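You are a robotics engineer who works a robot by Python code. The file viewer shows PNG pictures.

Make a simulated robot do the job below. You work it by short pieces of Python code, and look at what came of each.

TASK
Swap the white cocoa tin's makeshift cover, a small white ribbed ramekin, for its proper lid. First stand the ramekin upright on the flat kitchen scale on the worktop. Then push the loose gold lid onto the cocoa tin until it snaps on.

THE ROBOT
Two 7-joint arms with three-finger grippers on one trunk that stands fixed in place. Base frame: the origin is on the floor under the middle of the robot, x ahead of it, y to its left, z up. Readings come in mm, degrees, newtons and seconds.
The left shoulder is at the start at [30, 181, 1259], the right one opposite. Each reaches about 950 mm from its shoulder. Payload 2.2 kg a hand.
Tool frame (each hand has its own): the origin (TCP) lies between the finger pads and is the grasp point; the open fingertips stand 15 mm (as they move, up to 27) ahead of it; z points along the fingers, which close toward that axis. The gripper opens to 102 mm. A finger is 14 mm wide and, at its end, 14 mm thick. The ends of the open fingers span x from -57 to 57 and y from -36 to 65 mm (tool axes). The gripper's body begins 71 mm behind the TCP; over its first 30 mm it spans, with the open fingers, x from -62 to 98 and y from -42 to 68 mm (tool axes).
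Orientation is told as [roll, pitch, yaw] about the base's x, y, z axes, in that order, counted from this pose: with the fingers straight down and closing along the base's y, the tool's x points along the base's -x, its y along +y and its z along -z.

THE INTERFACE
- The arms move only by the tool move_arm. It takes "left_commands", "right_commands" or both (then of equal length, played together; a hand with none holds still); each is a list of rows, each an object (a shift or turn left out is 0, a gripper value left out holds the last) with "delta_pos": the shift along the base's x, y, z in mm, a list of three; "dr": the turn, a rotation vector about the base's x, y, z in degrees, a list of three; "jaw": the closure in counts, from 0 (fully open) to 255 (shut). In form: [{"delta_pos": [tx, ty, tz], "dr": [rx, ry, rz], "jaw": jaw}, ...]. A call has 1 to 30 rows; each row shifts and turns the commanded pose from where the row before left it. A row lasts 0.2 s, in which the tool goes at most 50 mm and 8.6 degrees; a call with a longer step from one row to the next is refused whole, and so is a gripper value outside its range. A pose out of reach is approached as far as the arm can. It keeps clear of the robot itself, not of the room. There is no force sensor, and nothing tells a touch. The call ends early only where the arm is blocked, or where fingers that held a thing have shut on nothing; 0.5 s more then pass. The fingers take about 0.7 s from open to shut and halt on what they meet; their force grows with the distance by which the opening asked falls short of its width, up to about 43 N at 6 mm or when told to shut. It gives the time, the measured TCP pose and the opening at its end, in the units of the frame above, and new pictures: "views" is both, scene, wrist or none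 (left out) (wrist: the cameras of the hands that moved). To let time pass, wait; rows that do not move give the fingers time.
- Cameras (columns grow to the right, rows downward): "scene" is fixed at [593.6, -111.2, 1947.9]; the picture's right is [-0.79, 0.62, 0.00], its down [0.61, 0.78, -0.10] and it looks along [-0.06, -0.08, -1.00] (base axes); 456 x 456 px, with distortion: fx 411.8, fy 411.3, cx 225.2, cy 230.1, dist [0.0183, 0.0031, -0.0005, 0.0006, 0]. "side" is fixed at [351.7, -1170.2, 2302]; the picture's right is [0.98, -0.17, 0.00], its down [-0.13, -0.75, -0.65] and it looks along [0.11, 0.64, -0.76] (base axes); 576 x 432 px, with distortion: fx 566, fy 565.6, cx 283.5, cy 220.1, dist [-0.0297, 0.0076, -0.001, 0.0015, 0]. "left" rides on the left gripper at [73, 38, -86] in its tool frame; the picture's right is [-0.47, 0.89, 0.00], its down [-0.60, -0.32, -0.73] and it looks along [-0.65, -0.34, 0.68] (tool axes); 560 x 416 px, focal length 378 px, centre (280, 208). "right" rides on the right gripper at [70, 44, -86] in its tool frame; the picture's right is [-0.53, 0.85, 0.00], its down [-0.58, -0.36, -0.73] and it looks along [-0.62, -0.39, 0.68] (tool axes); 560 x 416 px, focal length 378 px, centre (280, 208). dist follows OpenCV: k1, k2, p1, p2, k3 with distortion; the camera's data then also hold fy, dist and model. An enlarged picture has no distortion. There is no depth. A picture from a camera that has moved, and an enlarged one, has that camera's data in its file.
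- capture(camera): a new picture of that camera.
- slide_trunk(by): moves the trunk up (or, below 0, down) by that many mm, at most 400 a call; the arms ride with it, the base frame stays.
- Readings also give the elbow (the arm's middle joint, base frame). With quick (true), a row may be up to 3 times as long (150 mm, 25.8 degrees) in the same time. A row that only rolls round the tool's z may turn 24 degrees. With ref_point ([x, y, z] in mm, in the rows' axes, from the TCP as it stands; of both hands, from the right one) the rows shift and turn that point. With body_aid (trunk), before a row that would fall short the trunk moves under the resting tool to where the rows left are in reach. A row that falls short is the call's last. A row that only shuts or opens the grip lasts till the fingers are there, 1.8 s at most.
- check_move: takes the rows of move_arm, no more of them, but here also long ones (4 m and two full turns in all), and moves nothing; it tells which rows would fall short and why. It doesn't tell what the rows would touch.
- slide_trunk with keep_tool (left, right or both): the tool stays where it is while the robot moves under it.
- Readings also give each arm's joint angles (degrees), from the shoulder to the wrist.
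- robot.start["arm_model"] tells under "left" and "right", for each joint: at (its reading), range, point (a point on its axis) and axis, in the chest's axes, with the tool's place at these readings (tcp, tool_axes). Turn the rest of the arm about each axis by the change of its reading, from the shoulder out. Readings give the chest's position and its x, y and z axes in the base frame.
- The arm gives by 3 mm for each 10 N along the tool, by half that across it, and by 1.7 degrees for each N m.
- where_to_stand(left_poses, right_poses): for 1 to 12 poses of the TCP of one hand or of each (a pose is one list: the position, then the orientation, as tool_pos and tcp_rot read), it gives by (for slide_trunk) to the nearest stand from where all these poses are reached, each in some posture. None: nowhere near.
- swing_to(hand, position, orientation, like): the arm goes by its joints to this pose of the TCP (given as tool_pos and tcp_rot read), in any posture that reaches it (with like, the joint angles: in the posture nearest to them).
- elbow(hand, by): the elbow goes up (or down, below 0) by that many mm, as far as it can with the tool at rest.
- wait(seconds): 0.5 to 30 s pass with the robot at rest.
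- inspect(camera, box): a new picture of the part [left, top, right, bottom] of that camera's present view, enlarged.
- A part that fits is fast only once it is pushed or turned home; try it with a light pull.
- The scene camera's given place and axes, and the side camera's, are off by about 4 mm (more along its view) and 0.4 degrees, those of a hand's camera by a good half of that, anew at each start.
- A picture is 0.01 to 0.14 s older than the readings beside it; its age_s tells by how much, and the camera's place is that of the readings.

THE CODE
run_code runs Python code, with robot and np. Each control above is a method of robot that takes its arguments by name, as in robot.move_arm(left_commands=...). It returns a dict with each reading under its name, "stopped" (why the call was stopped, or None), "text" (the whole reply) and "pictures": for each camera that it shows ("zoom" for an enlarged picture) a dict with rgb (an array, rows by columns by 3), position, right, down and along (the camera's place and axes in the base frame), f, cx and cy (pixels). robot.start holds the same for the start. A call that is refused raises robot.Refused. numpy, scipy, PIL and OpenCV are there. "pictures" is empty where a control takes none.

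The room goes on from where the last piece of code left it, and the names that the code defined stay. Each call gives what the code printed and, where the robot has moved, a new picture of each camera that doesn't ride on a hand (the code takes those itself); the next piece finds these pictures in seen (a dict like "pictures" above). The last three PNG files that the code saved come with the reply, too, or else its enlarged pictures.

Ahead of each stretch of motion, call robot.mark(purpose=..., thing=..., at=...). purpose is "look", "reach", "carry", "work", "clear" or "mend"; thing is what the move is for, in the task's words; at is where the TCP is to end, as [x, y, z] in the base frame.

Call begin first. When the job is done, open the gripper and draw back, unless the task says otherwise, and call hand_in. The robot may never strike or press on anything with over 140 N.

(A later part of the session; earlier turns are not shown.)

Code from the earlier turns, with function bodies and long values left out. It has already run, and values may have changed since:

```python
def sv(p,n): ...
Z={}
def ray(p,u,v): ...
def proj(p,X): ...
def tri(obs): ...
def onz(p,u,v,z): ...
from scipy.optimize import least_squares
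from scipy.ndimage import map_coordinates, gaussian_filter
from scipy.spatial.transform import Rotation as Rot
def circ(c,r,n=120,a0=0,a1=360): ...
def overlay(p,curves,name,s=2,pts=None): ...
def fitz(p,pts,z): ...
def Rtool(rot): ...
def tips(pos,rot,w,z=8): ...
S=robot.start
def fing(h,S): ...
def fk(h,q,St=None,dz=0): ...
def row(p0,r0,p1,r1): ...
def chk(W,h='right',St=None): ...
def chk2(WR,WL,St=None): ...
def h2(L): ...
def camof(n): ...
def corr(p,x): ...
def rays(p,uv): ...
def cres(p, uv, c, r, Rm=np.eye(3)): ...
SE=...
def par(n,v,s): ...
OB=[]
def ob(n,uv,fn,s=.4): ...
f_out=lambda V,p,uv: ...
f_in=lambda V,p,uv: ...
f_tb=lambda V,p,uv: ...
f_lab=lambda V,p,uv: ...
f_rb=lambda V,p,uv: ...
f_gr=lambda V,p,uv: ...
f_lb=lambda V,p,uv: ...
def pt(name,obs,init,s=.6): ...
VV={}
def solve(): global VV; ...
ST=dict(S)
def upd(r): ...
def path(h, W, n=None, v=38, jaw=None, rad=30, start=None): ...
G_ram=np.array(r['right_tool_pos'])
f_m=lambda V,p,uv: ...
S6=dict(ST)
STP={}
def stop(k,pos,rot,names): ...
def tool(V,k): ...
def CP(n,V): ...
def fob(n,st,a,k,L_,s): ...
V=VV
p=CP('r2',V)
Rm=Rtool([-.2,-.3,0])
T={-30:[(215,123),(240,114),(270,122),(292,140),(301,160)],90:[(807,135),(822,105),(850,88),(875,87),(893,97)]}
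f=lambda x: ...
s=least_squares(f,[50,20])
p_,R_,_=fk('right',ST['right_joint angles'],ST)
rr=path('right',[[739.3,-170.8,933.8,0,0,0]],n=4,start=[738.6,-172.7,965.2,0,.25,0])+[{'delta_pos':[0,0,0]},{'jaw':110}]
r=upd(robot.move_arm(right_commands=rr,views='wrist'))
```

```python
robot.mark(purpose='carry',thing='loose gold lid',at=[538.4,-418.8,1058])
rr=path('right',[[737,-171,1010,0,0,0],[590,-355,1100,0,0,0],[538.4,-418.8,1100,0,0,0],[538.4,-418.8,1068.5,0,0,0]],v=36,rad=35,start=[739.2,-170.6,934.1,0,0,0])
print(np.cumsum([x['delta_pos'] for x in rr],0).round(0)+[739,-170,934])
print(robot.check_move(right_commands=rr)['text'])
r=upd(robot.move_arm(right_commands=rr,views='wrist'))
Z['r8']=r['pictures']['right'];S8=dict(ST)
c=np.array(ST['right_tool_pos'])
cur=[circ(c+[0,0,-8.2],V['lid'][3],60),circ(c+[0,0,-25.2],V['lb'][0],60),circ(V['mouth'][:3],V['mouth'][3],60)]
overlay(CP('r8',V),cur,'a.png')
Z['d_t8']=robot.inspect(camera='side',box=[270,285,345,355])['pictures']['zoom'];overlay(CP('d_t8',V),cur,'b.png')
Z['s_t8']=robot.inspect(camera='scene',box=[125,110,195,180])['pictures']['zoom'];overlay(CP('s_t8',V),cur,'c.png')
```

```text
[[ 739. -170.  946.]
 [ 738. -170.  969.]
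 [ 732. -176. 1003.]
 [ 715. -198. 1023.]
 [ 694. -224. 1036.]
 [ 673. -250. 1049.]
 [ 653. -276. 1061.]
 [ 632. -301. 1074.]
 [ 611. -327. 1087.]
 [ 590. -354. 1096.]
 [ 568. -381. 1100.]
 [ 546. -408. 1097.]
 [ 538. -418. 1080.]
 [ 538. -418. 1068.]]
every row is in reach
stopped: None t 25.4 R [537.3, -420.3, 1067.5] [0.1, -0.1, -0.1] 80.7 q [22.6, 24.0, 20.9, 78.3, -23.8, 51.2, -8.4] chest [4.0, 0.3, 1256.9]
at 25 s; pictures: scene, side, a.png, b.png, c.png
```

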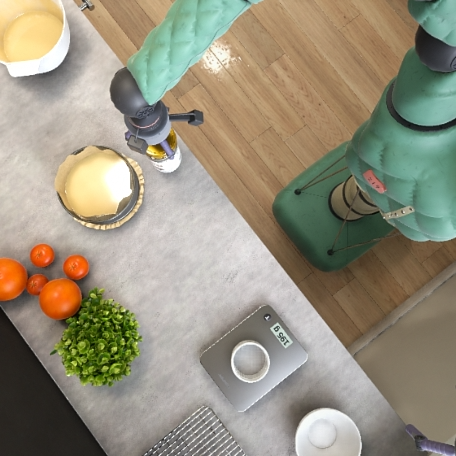

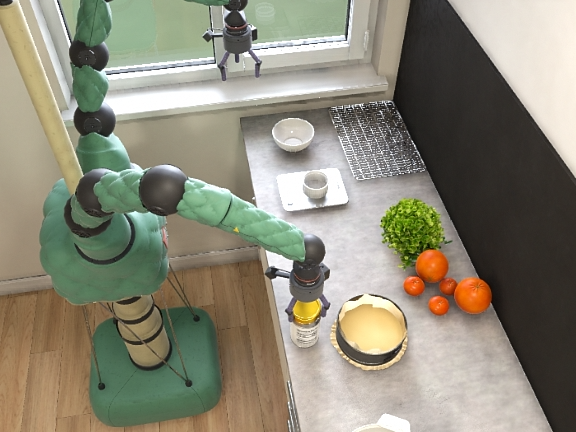

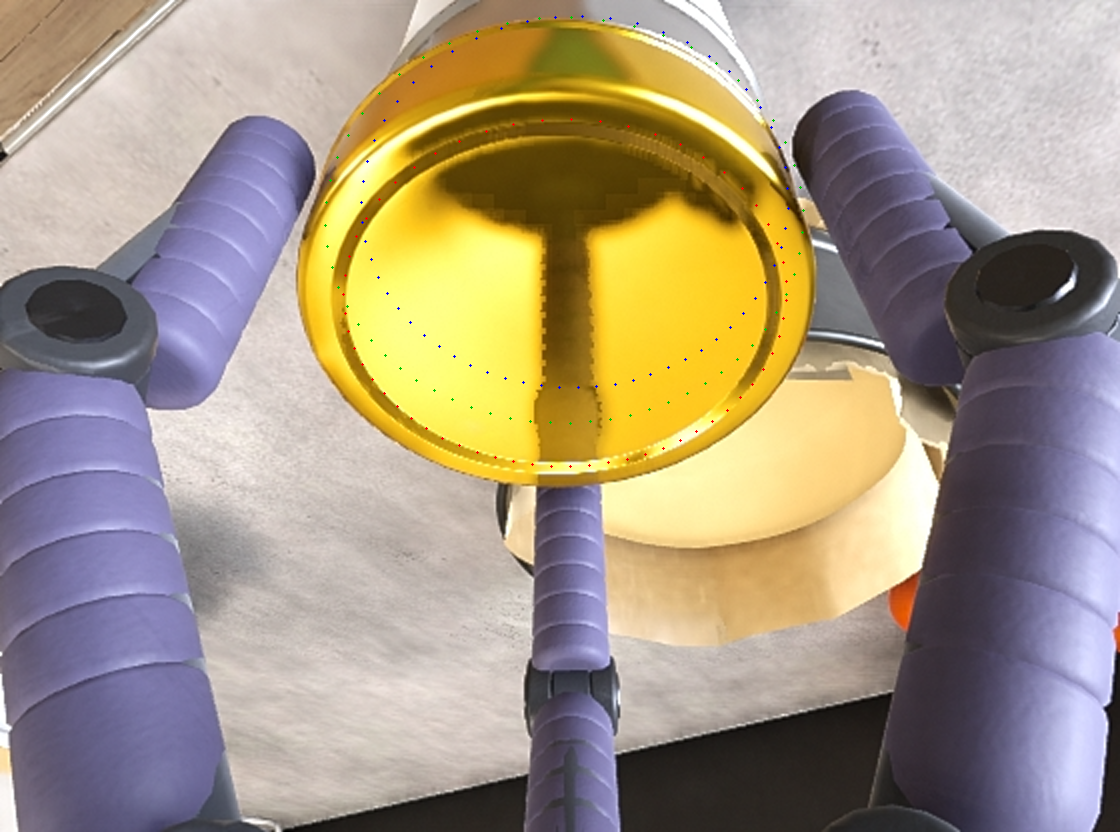

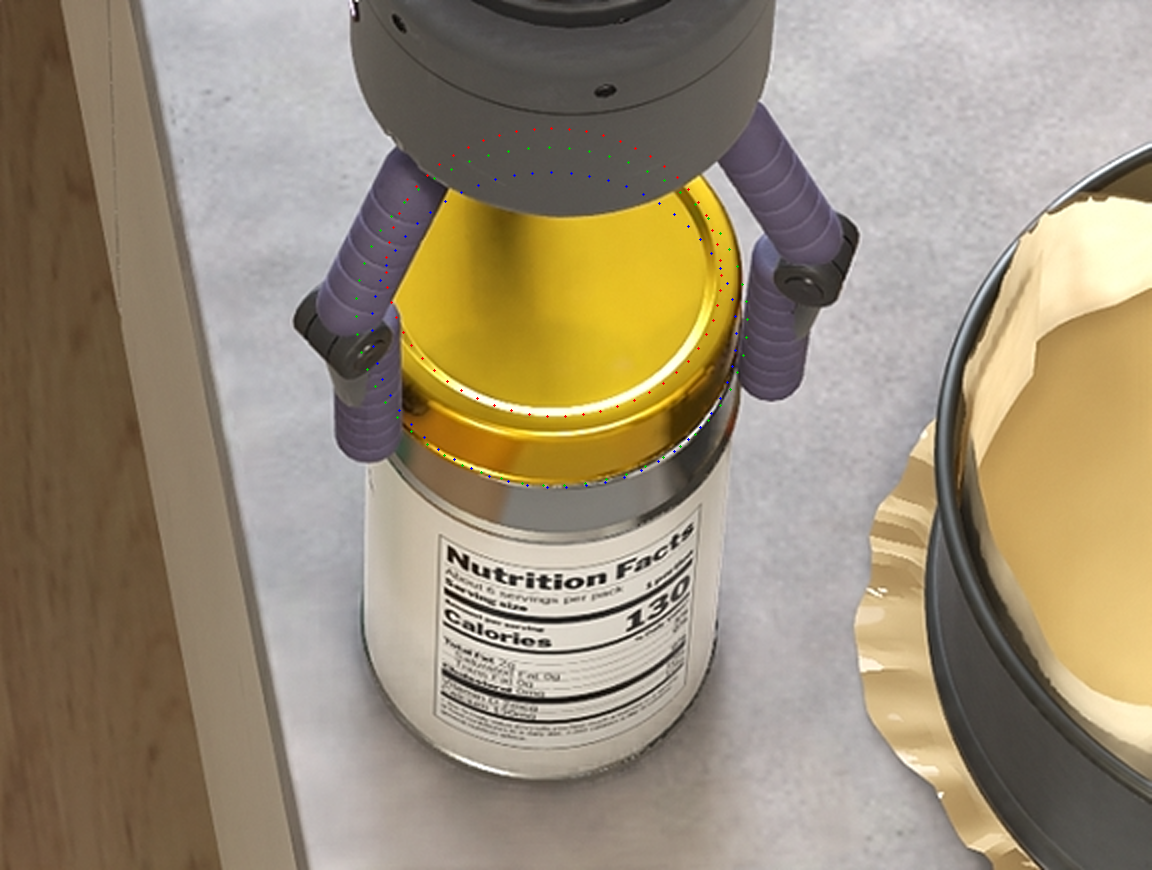

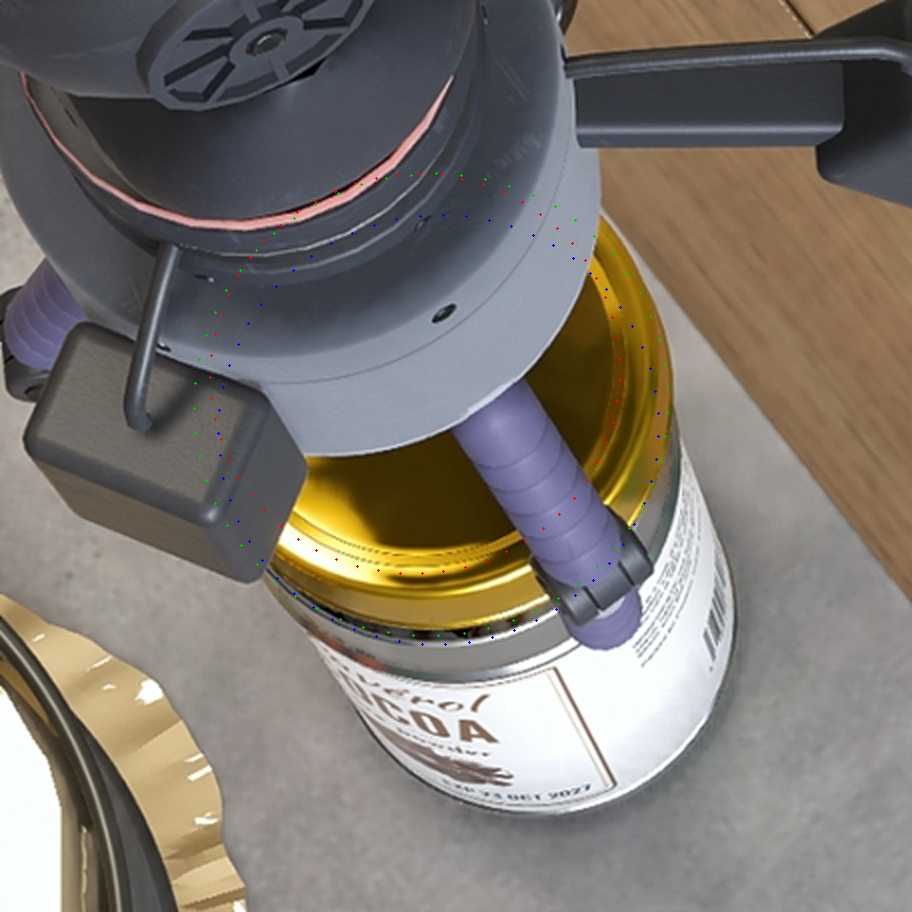

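```python
def goldedge(n,c,r,angs,span=2.5):
    p=CP(n,V);im=p['rgb'].astype(float);g=(im[...,0]+im[...,1]-2*im[...,2])/(im.sum(2)+30)
    out=[]
    for a in np.radians(angs):
        e=np.array([np.cos(a),np.sin(a),0]);t=np.array([-e[1],e[0],0]);u=proj(p,c+r*e);tt=proj(p,c+r*e+t)-u;nn=np.array([tt[1],-tt[0]]);nn/=np.linalg.norm(nn)
        if nn@(u-proj(p,c))<0: nn=-nn
        sc=p['f']/np.linalg.norm(c-p['position']);s=np.linspace(-span,span,61)*sc;U=u+np.outer(s,nn)
        v=gaussian_filter(map_coordinates(g,[U[:,1],U[:,0]],order=1),2);out.append(U[np.argmin(np.gradient(v))])
    return np.array(out)
c0=c+[0,0,-25.2]
E={'d_t8':goldedge('d_t8',c0,40.8,np.arange(215,322,6)),'s_t8':goldedge('s_t8',c0,40.8,np.r_[np.arange(8,78,6),np.arange(118,165,6)])}
f=lambda x:np.concatenate([cres(CP(n,V),E[n],x[:3],x[3]) for n in E]+[[(x[2]-c0[2]-.3)*.3/.7,(x[3]-40.8)*.3/.2]])
s=least_squares(f,np.r_[c0,40.8],loss='soft_l1',f_scale=.3);print(s.x,s.fun.round(1),'offset',s.x[:3]-V['mouth'][:3])
for n in E: overlay(CP(n,V),[circ(s.x[:3],s.x[3],60),circ(s.x[:3]+[0,0,17.05],V['lid'][3],60)],n+'.png',pts=E[n])
Z['r_t8']=robot.inspect(camera='right',box=[170,0,400,120])['pictures']['zoom'];overlay(CP('r_t8',V),[],'a.png')
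```

```text
[ 535.89636307 -420.44001025 1043.28885872   40.72750491] [-0.3  0.3  0.2 -1.2 -1.4  0.1  0.2 -0.1  0.1  0.1 -0.3  0.7 -0.2 -0.2  0.3  0.2 -0.  -0.2 -0.1  0.   0.7 -0.1 -0.1 -0.1 -0.2  0.9 -0.   0.6 -1.
 -1.   0.1  0.   0.1 -0.  -0.1 -0.1  0.1  0.   0.3 -0.1] offset [-2.51596724 -1.64905425  9.27577035]
at 25 s; pictures: d_t8.png, s_t8.png, a.png
```

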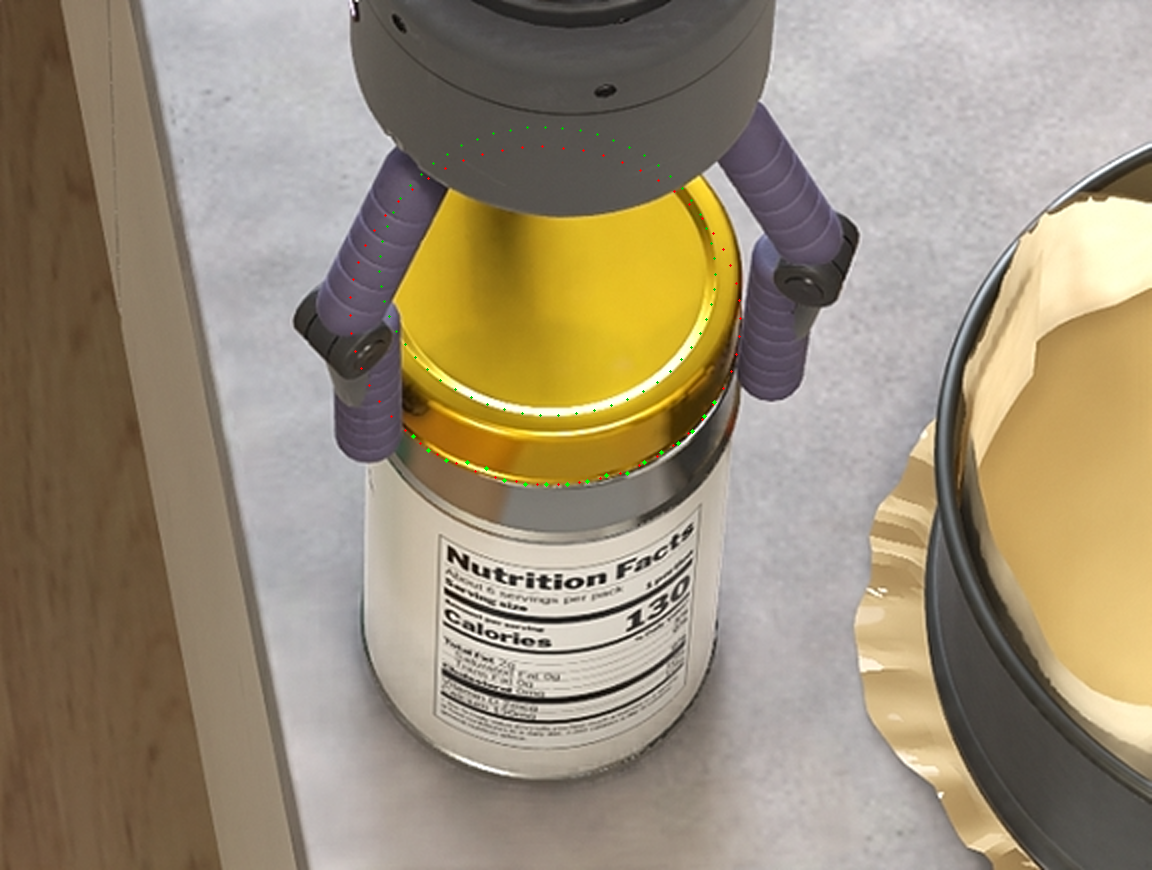

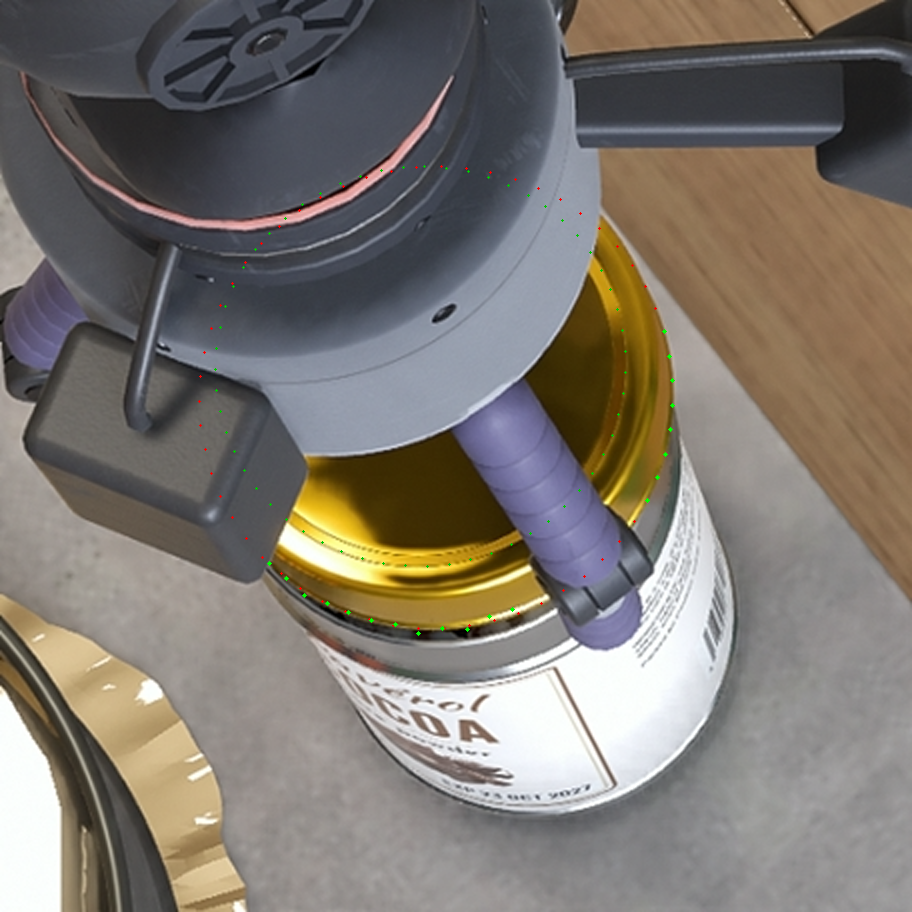

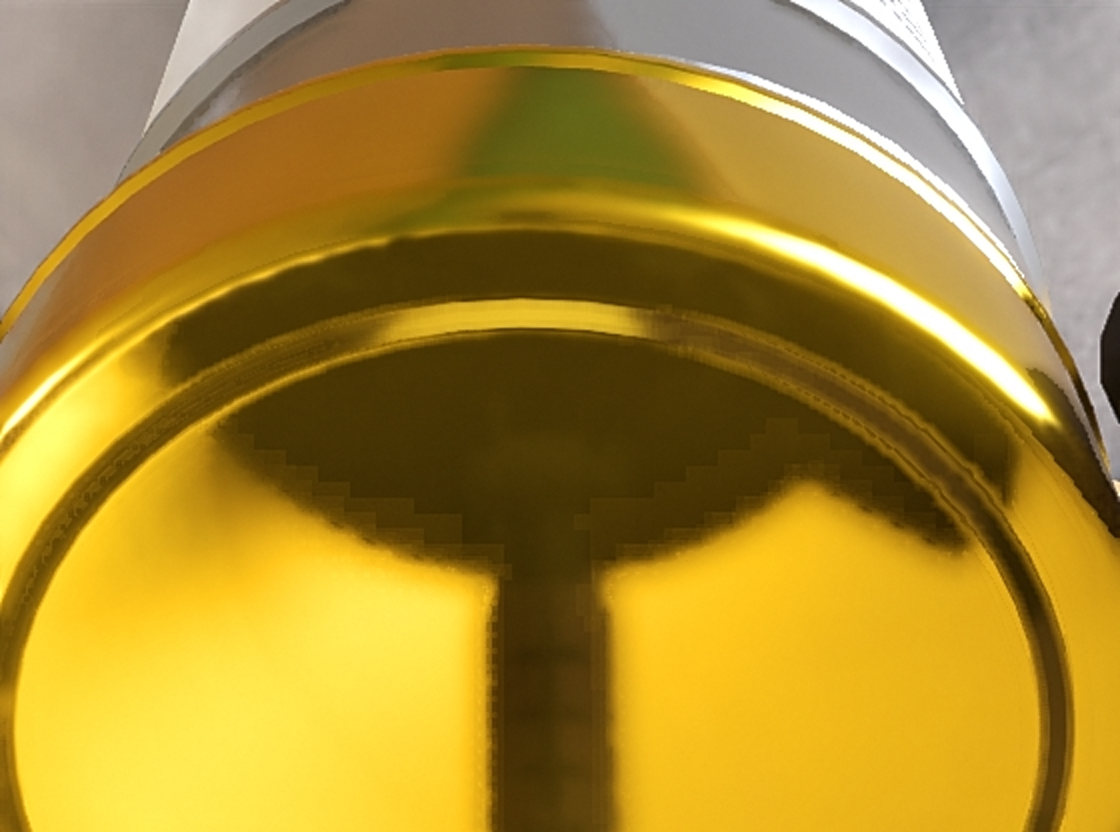

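```python
r=upd(robot.move_arm(right_commands=[{'delta_pos':[1.5,1.0,-3.5]},{'delta_pos':[.9,.65,-3]}]))
def lidfit(tag,c0,zs=.7,rot=0):
    a,b='d_t'+tag,'s_t'+tag
    Z[a]=robot.inspect(camera='side',box=[270,285,345,355])['pictures']['zoom'];Z[b]=robot.inspect(camera='scene',box=[125,110,195,180])['pictures']['zoom']
    E={a:goldedge(a,c0,40.8,np.arange(215,322,4)),b:goldedge(b,c0,40.8,np.r_[np.arange(8,78,4),np.arange(118,165,4)])}
    f=lambda x:np.concatenate([cres(CP(n,V),E[n],x[:3],x[3]) for n in E]+[[(x[2]-c0[2])*.3/zs,(x[3]-40.8)*.3/.2]])
    s=least_squares(f,np.r_[c0,40.8],loss='soft_l1',f_scale=.3);print(s.x,np.abs(s.fun).mean(),'offset',s.x[:3]-V['mouth'][:3])
    for n in E: overlay(CP(n,V),[circ(s.x[:3],s.x[3],40),circ(s.x[:3]+[0,0,17.05],V['lid'][3],40),circ(np.r_[V['tin'],V['tz']+.7],V['tb'][0],40)],n+'.png')
    return s.x
x=lidfit('9',np.array([538.3,-418.8,1036.8]))
Z['r9']=robot.capture(camera='right')['pictures']['right'];overlay(Z['r9'],[],'a.png')
```

```text
stopped: None t 26.3 R [541.2, -416.8, 1062.6] [0.1, -0.1, -0.1] 80.7 q [22.5, 25.0, 21.0, 77.7, -23.9, 50.8, -8.0] chest [4.0, 0.3, 1256.9]
[ 539.87979997 -417.83160951 1036.83576499   40.82039746] 0.2113403758306348 offset [1.46746966 0.95934649 2.82267662]
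at 26 s; pictures: scene, side, d_t9.png, s_t9.png, a.png
```

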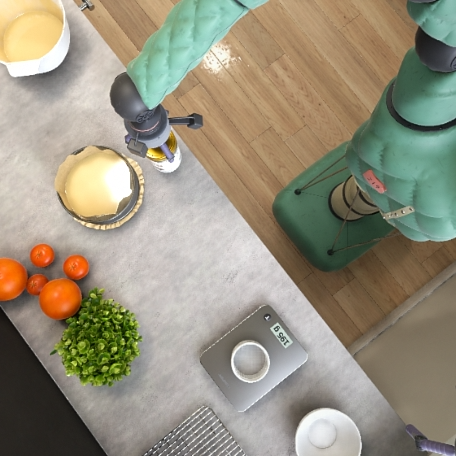

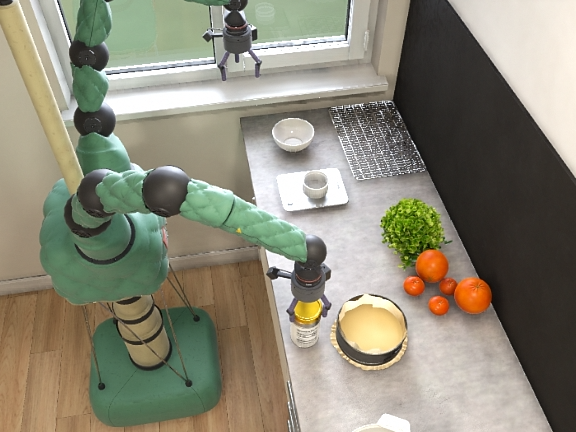

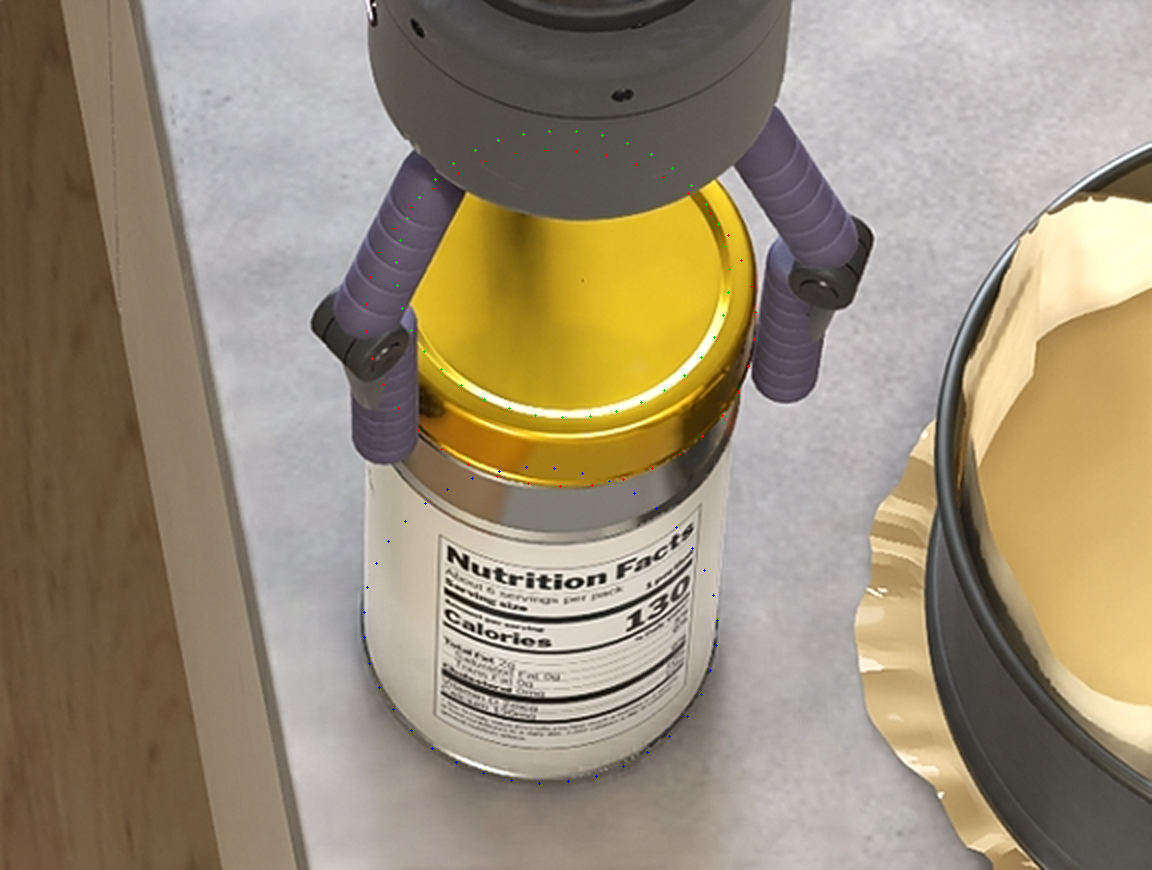

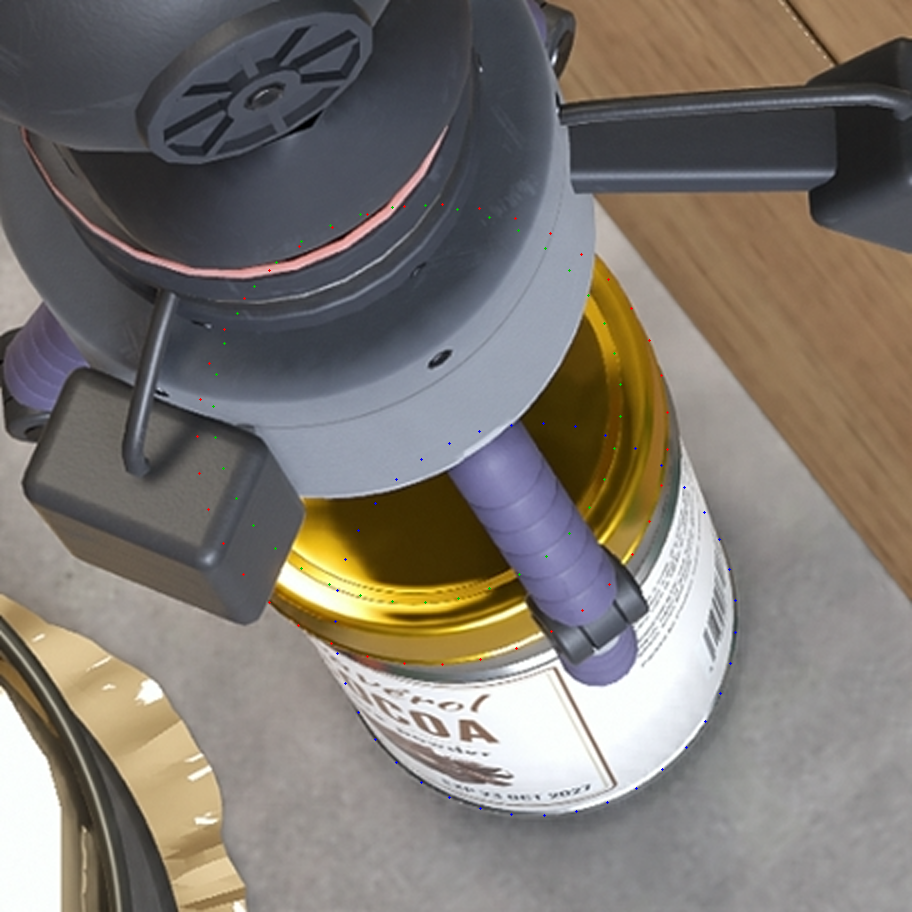

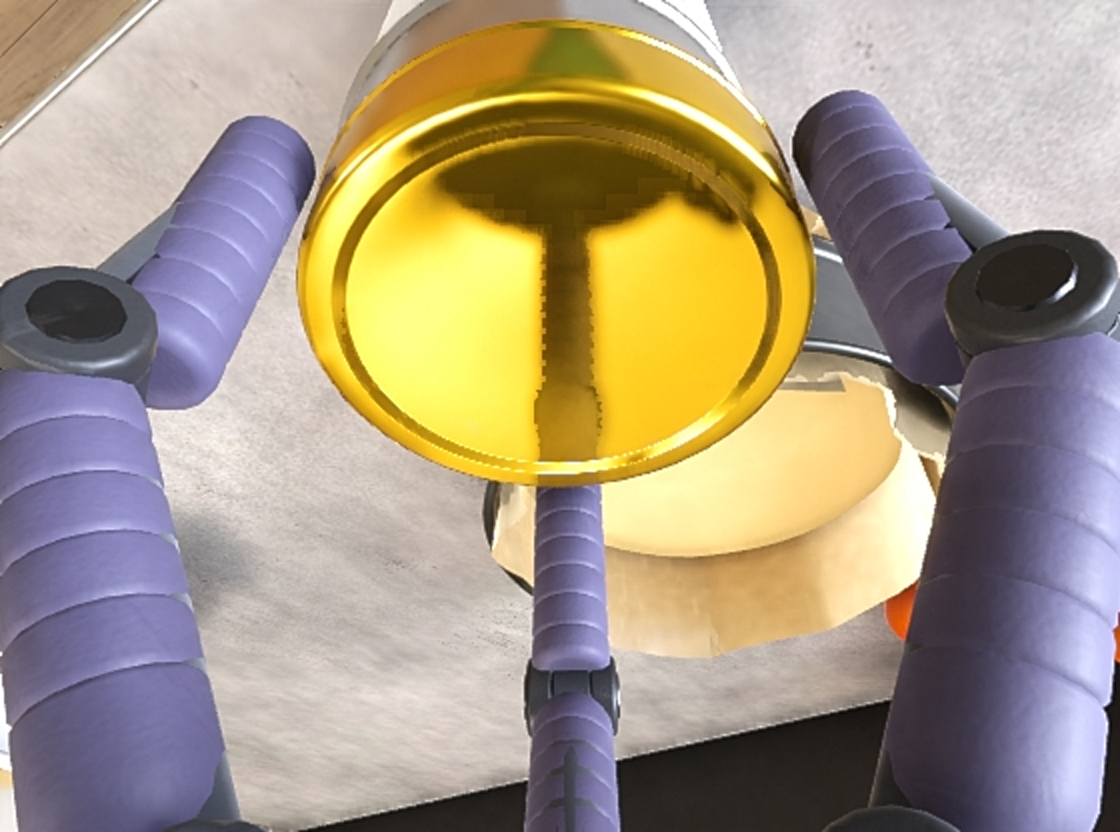

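```python
r=upd(robot.move_arm(right_commands=[{'delta_pos':[-1.4,-.9,-2]}]))
x=lidfit('10',np.array([538.4,-418.8,1034.9]))
Z['r10']=robot.capture(camera='right')['pictures']['right'];overlay(Z['r10'],[],'a.png')
```

```text
stopped: None t 26.9 R [539.3, -418.5, 1059.8] [0.1, -0.1, -0.1] 80.7 q [22.7, 24.9, 21.2, 77.9, -24.0, 50.5, -8.1] chest [4.0, 0.3, 1256.9]
[ 538.56657713 -418.5750961  1035.01569099   40.80922171] 0.259203689294038 offset [0.15424682 0.2158599  1.00260262]
at 27 s; pictures: scene, side, d_t10.png, s_t10.png, a.png
```

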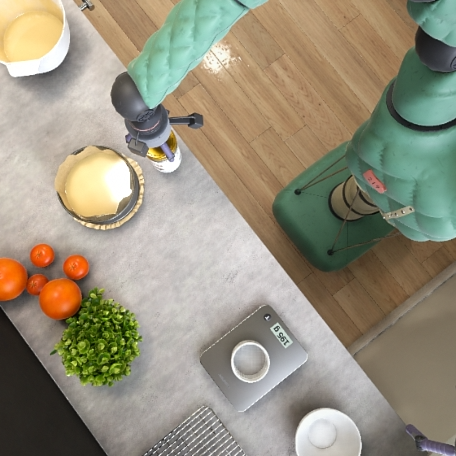

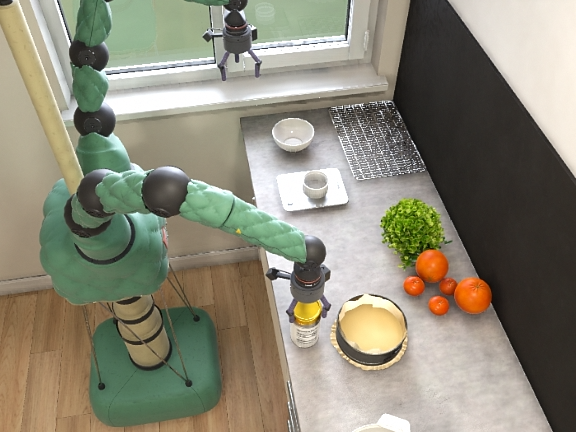

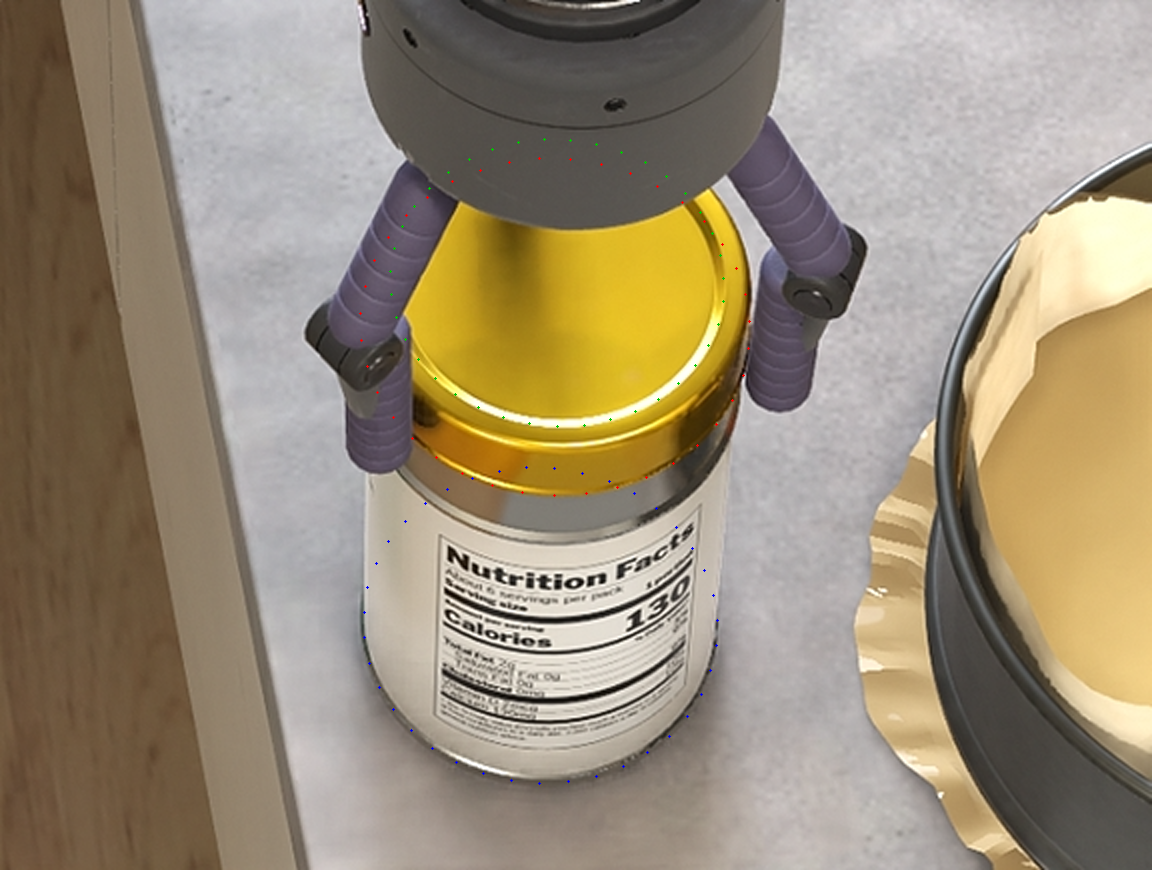

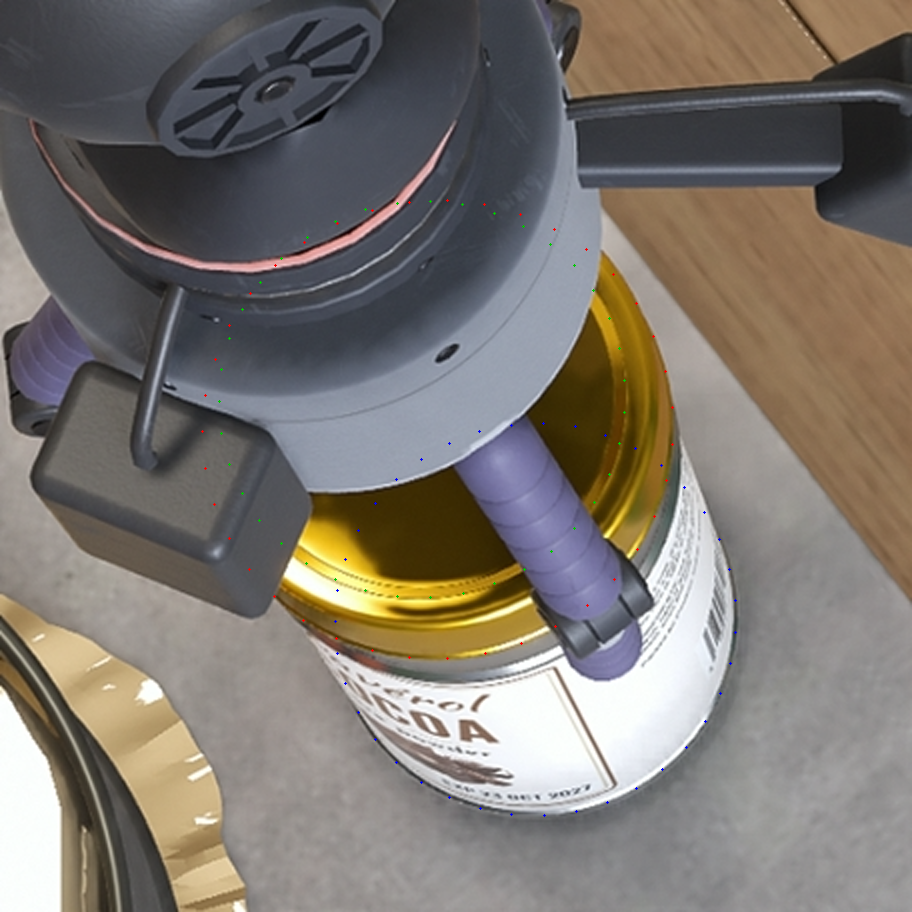

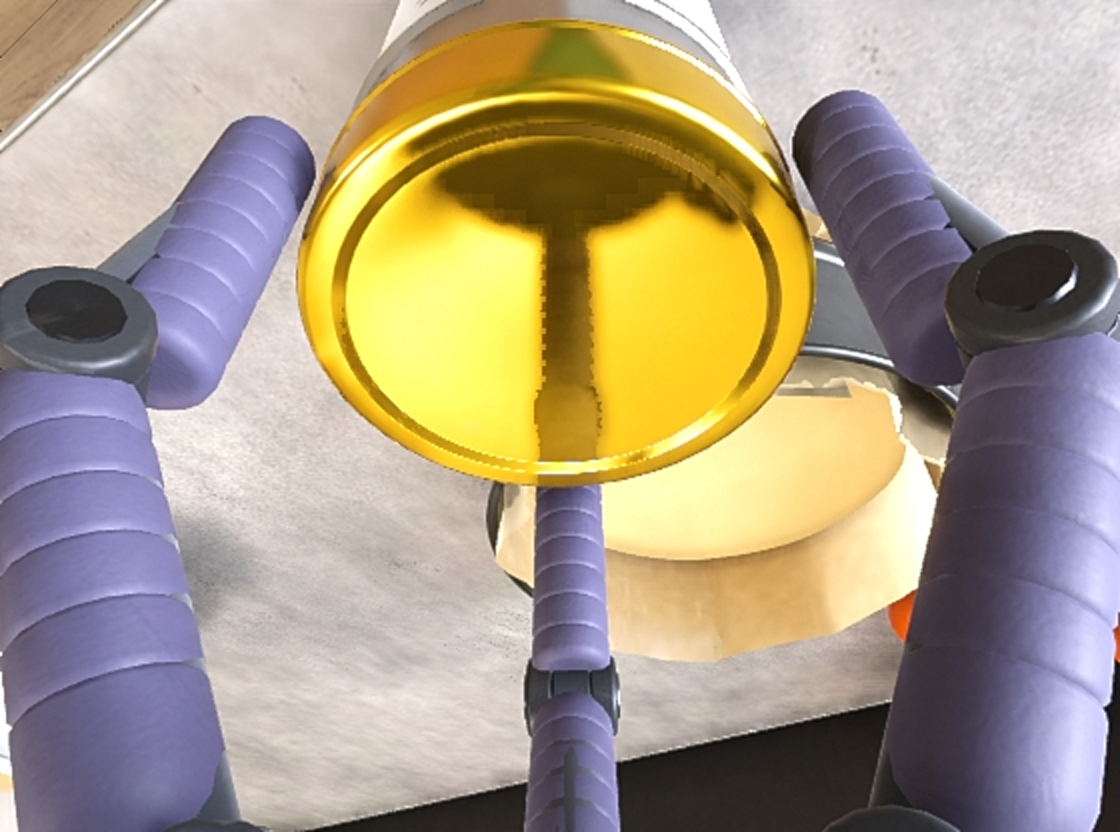

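```python
robot.mark(purpose='work',thing='gold lid onto the cocoa tin',at=[539.2,-418.6,1043.5])
r=upd(robot.move_arm(right_commands=[{'delta_pos':[-.1,-.15,-3]}]+[{'delta_pos':[0,0,d]} for d in (-4,-4,-4,-3,-3,-2.5)]+[{'delta_pos':[0,0,0]}]))
x=lidfit('11',np.array([538.4,-418.8,ST['right_tool_pos'][2]-25]),zs=2)
Z['r11']=robot.capture(camera='right')['pictures']['right'];overlay(Z['r11'],[],'a.png')
```

```text
stopped: None t 28.6 R [540.0, -417.6, 1045.0] [-0.1, -0.1, -0.2] 80.7 q [23.2, 26.3, 21.7, 77.2, -24.6, 49.1, -7.7] chest [1.9, 1.4, 1258.6]
[ 538.47226581 -418.9946714  1020.45151134   40.7869651 ] 0.25367677943995826 offset [  0.05993551  -0.2037154  -13.56157703]
at 29 s; pictures: scene, side, d_t11.png, s_t11.png, a.png
```

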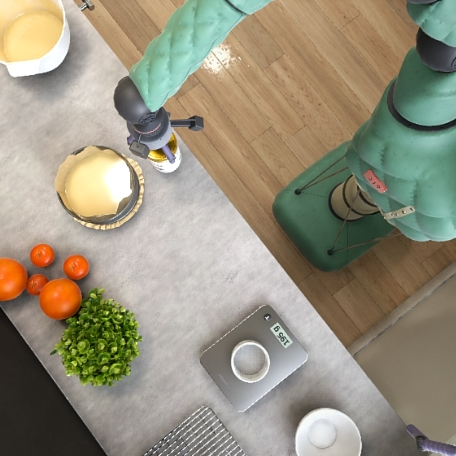

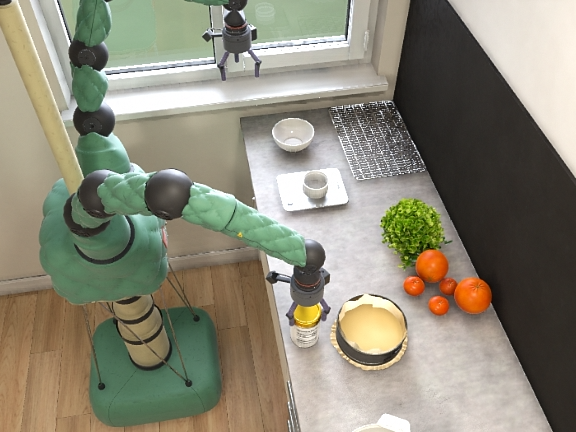

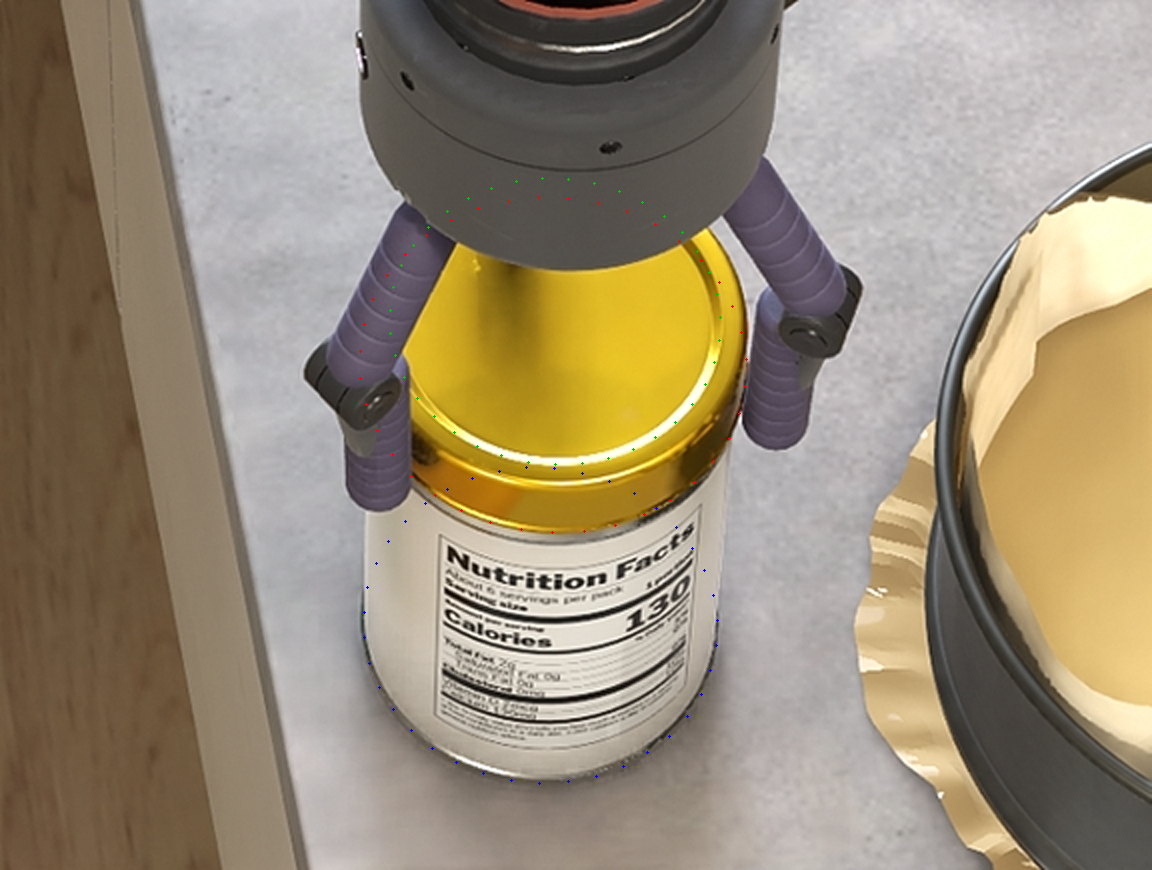

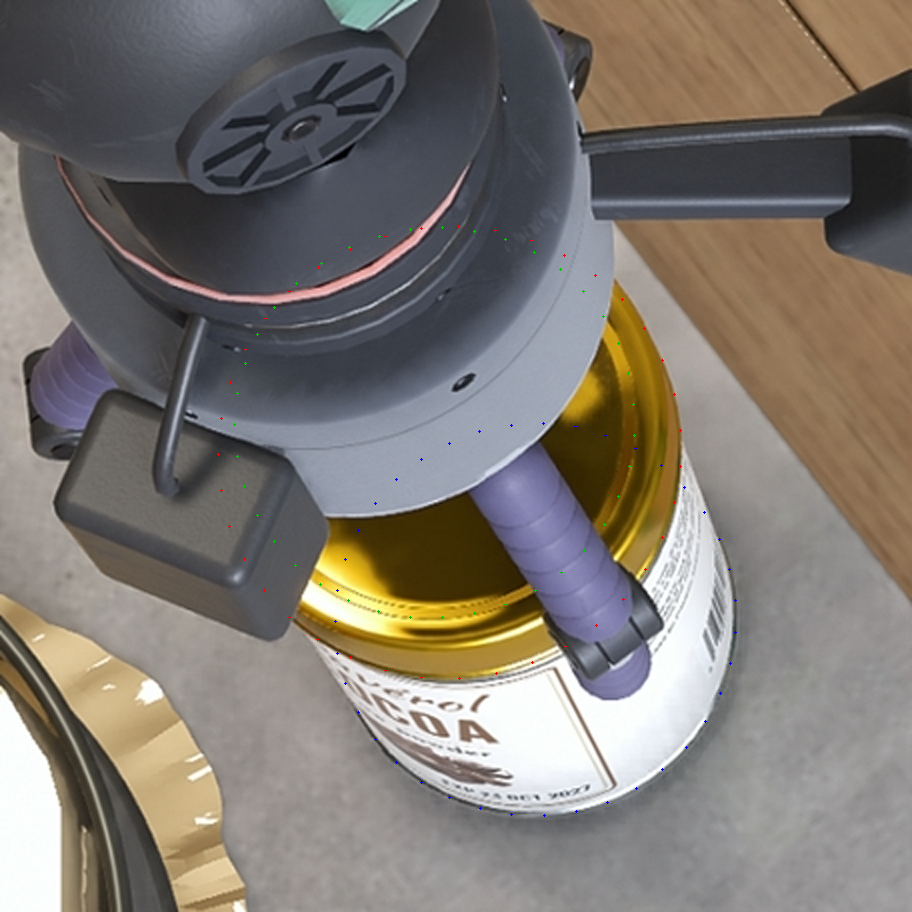

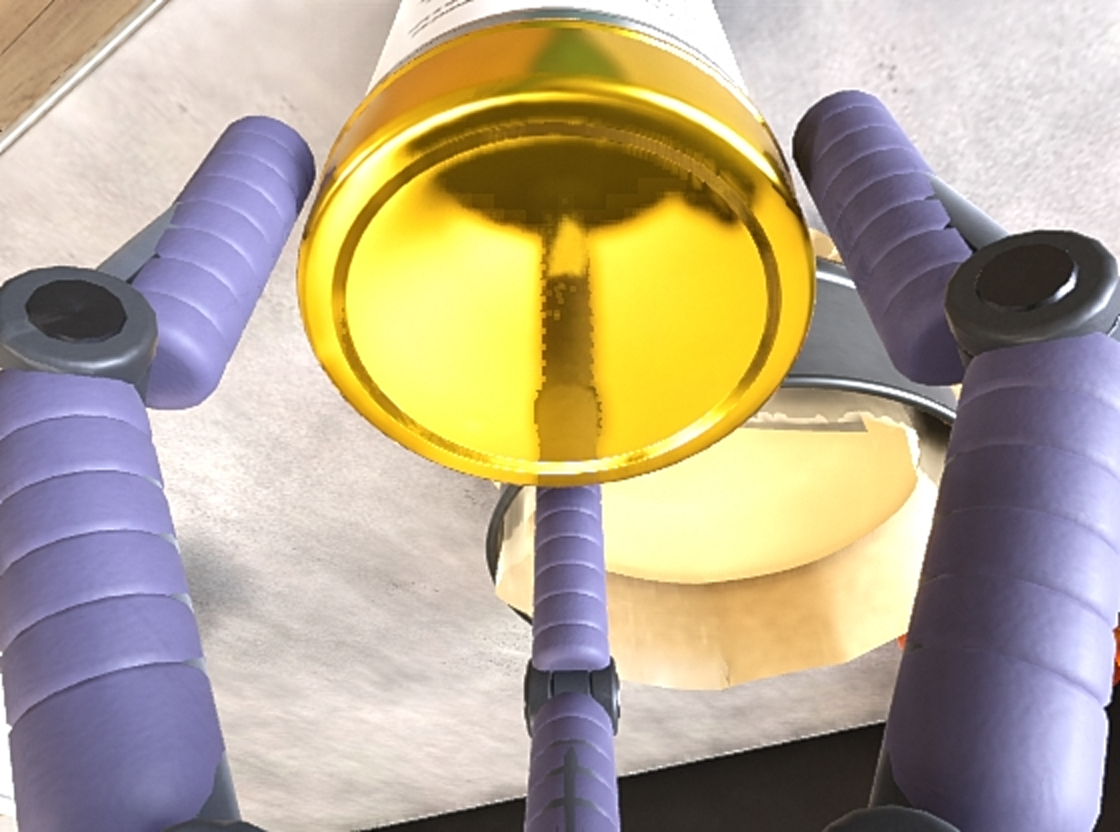

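```python
r=upd(robot.move_arm(right_commands=[{'delta_pos':[0,0,d]} for d in (-2.5,-2.5,0)]))
x=lidfit('12',np.array([538.4,-418.8,ST['right_tool_pos'][2]-24.6]),zs=2)
Z['r12']=robot.capture(camera='right')['pictures']['right'];overlay(Z['r12'],[],'a.png')
```

```text
stopped: None t 29.3 R [540.0, -417.8, 1044.9] [0.0, -0.2, -0.2] 81.3 q [23.3, 26.6, 21.7, 76.9, -24.5, 49.2, -7.9] chest [1.5, 2.7, 1258.8]
[ 538.55881451 -418.93117271 1019.97481973   40.74473451] 0.24791268847348152 offset [  0.1464842   -0.14021671 -14.03826863]
at 29 s; pictures: scene, side, d_t12.png, s_t12.png, a.png
```

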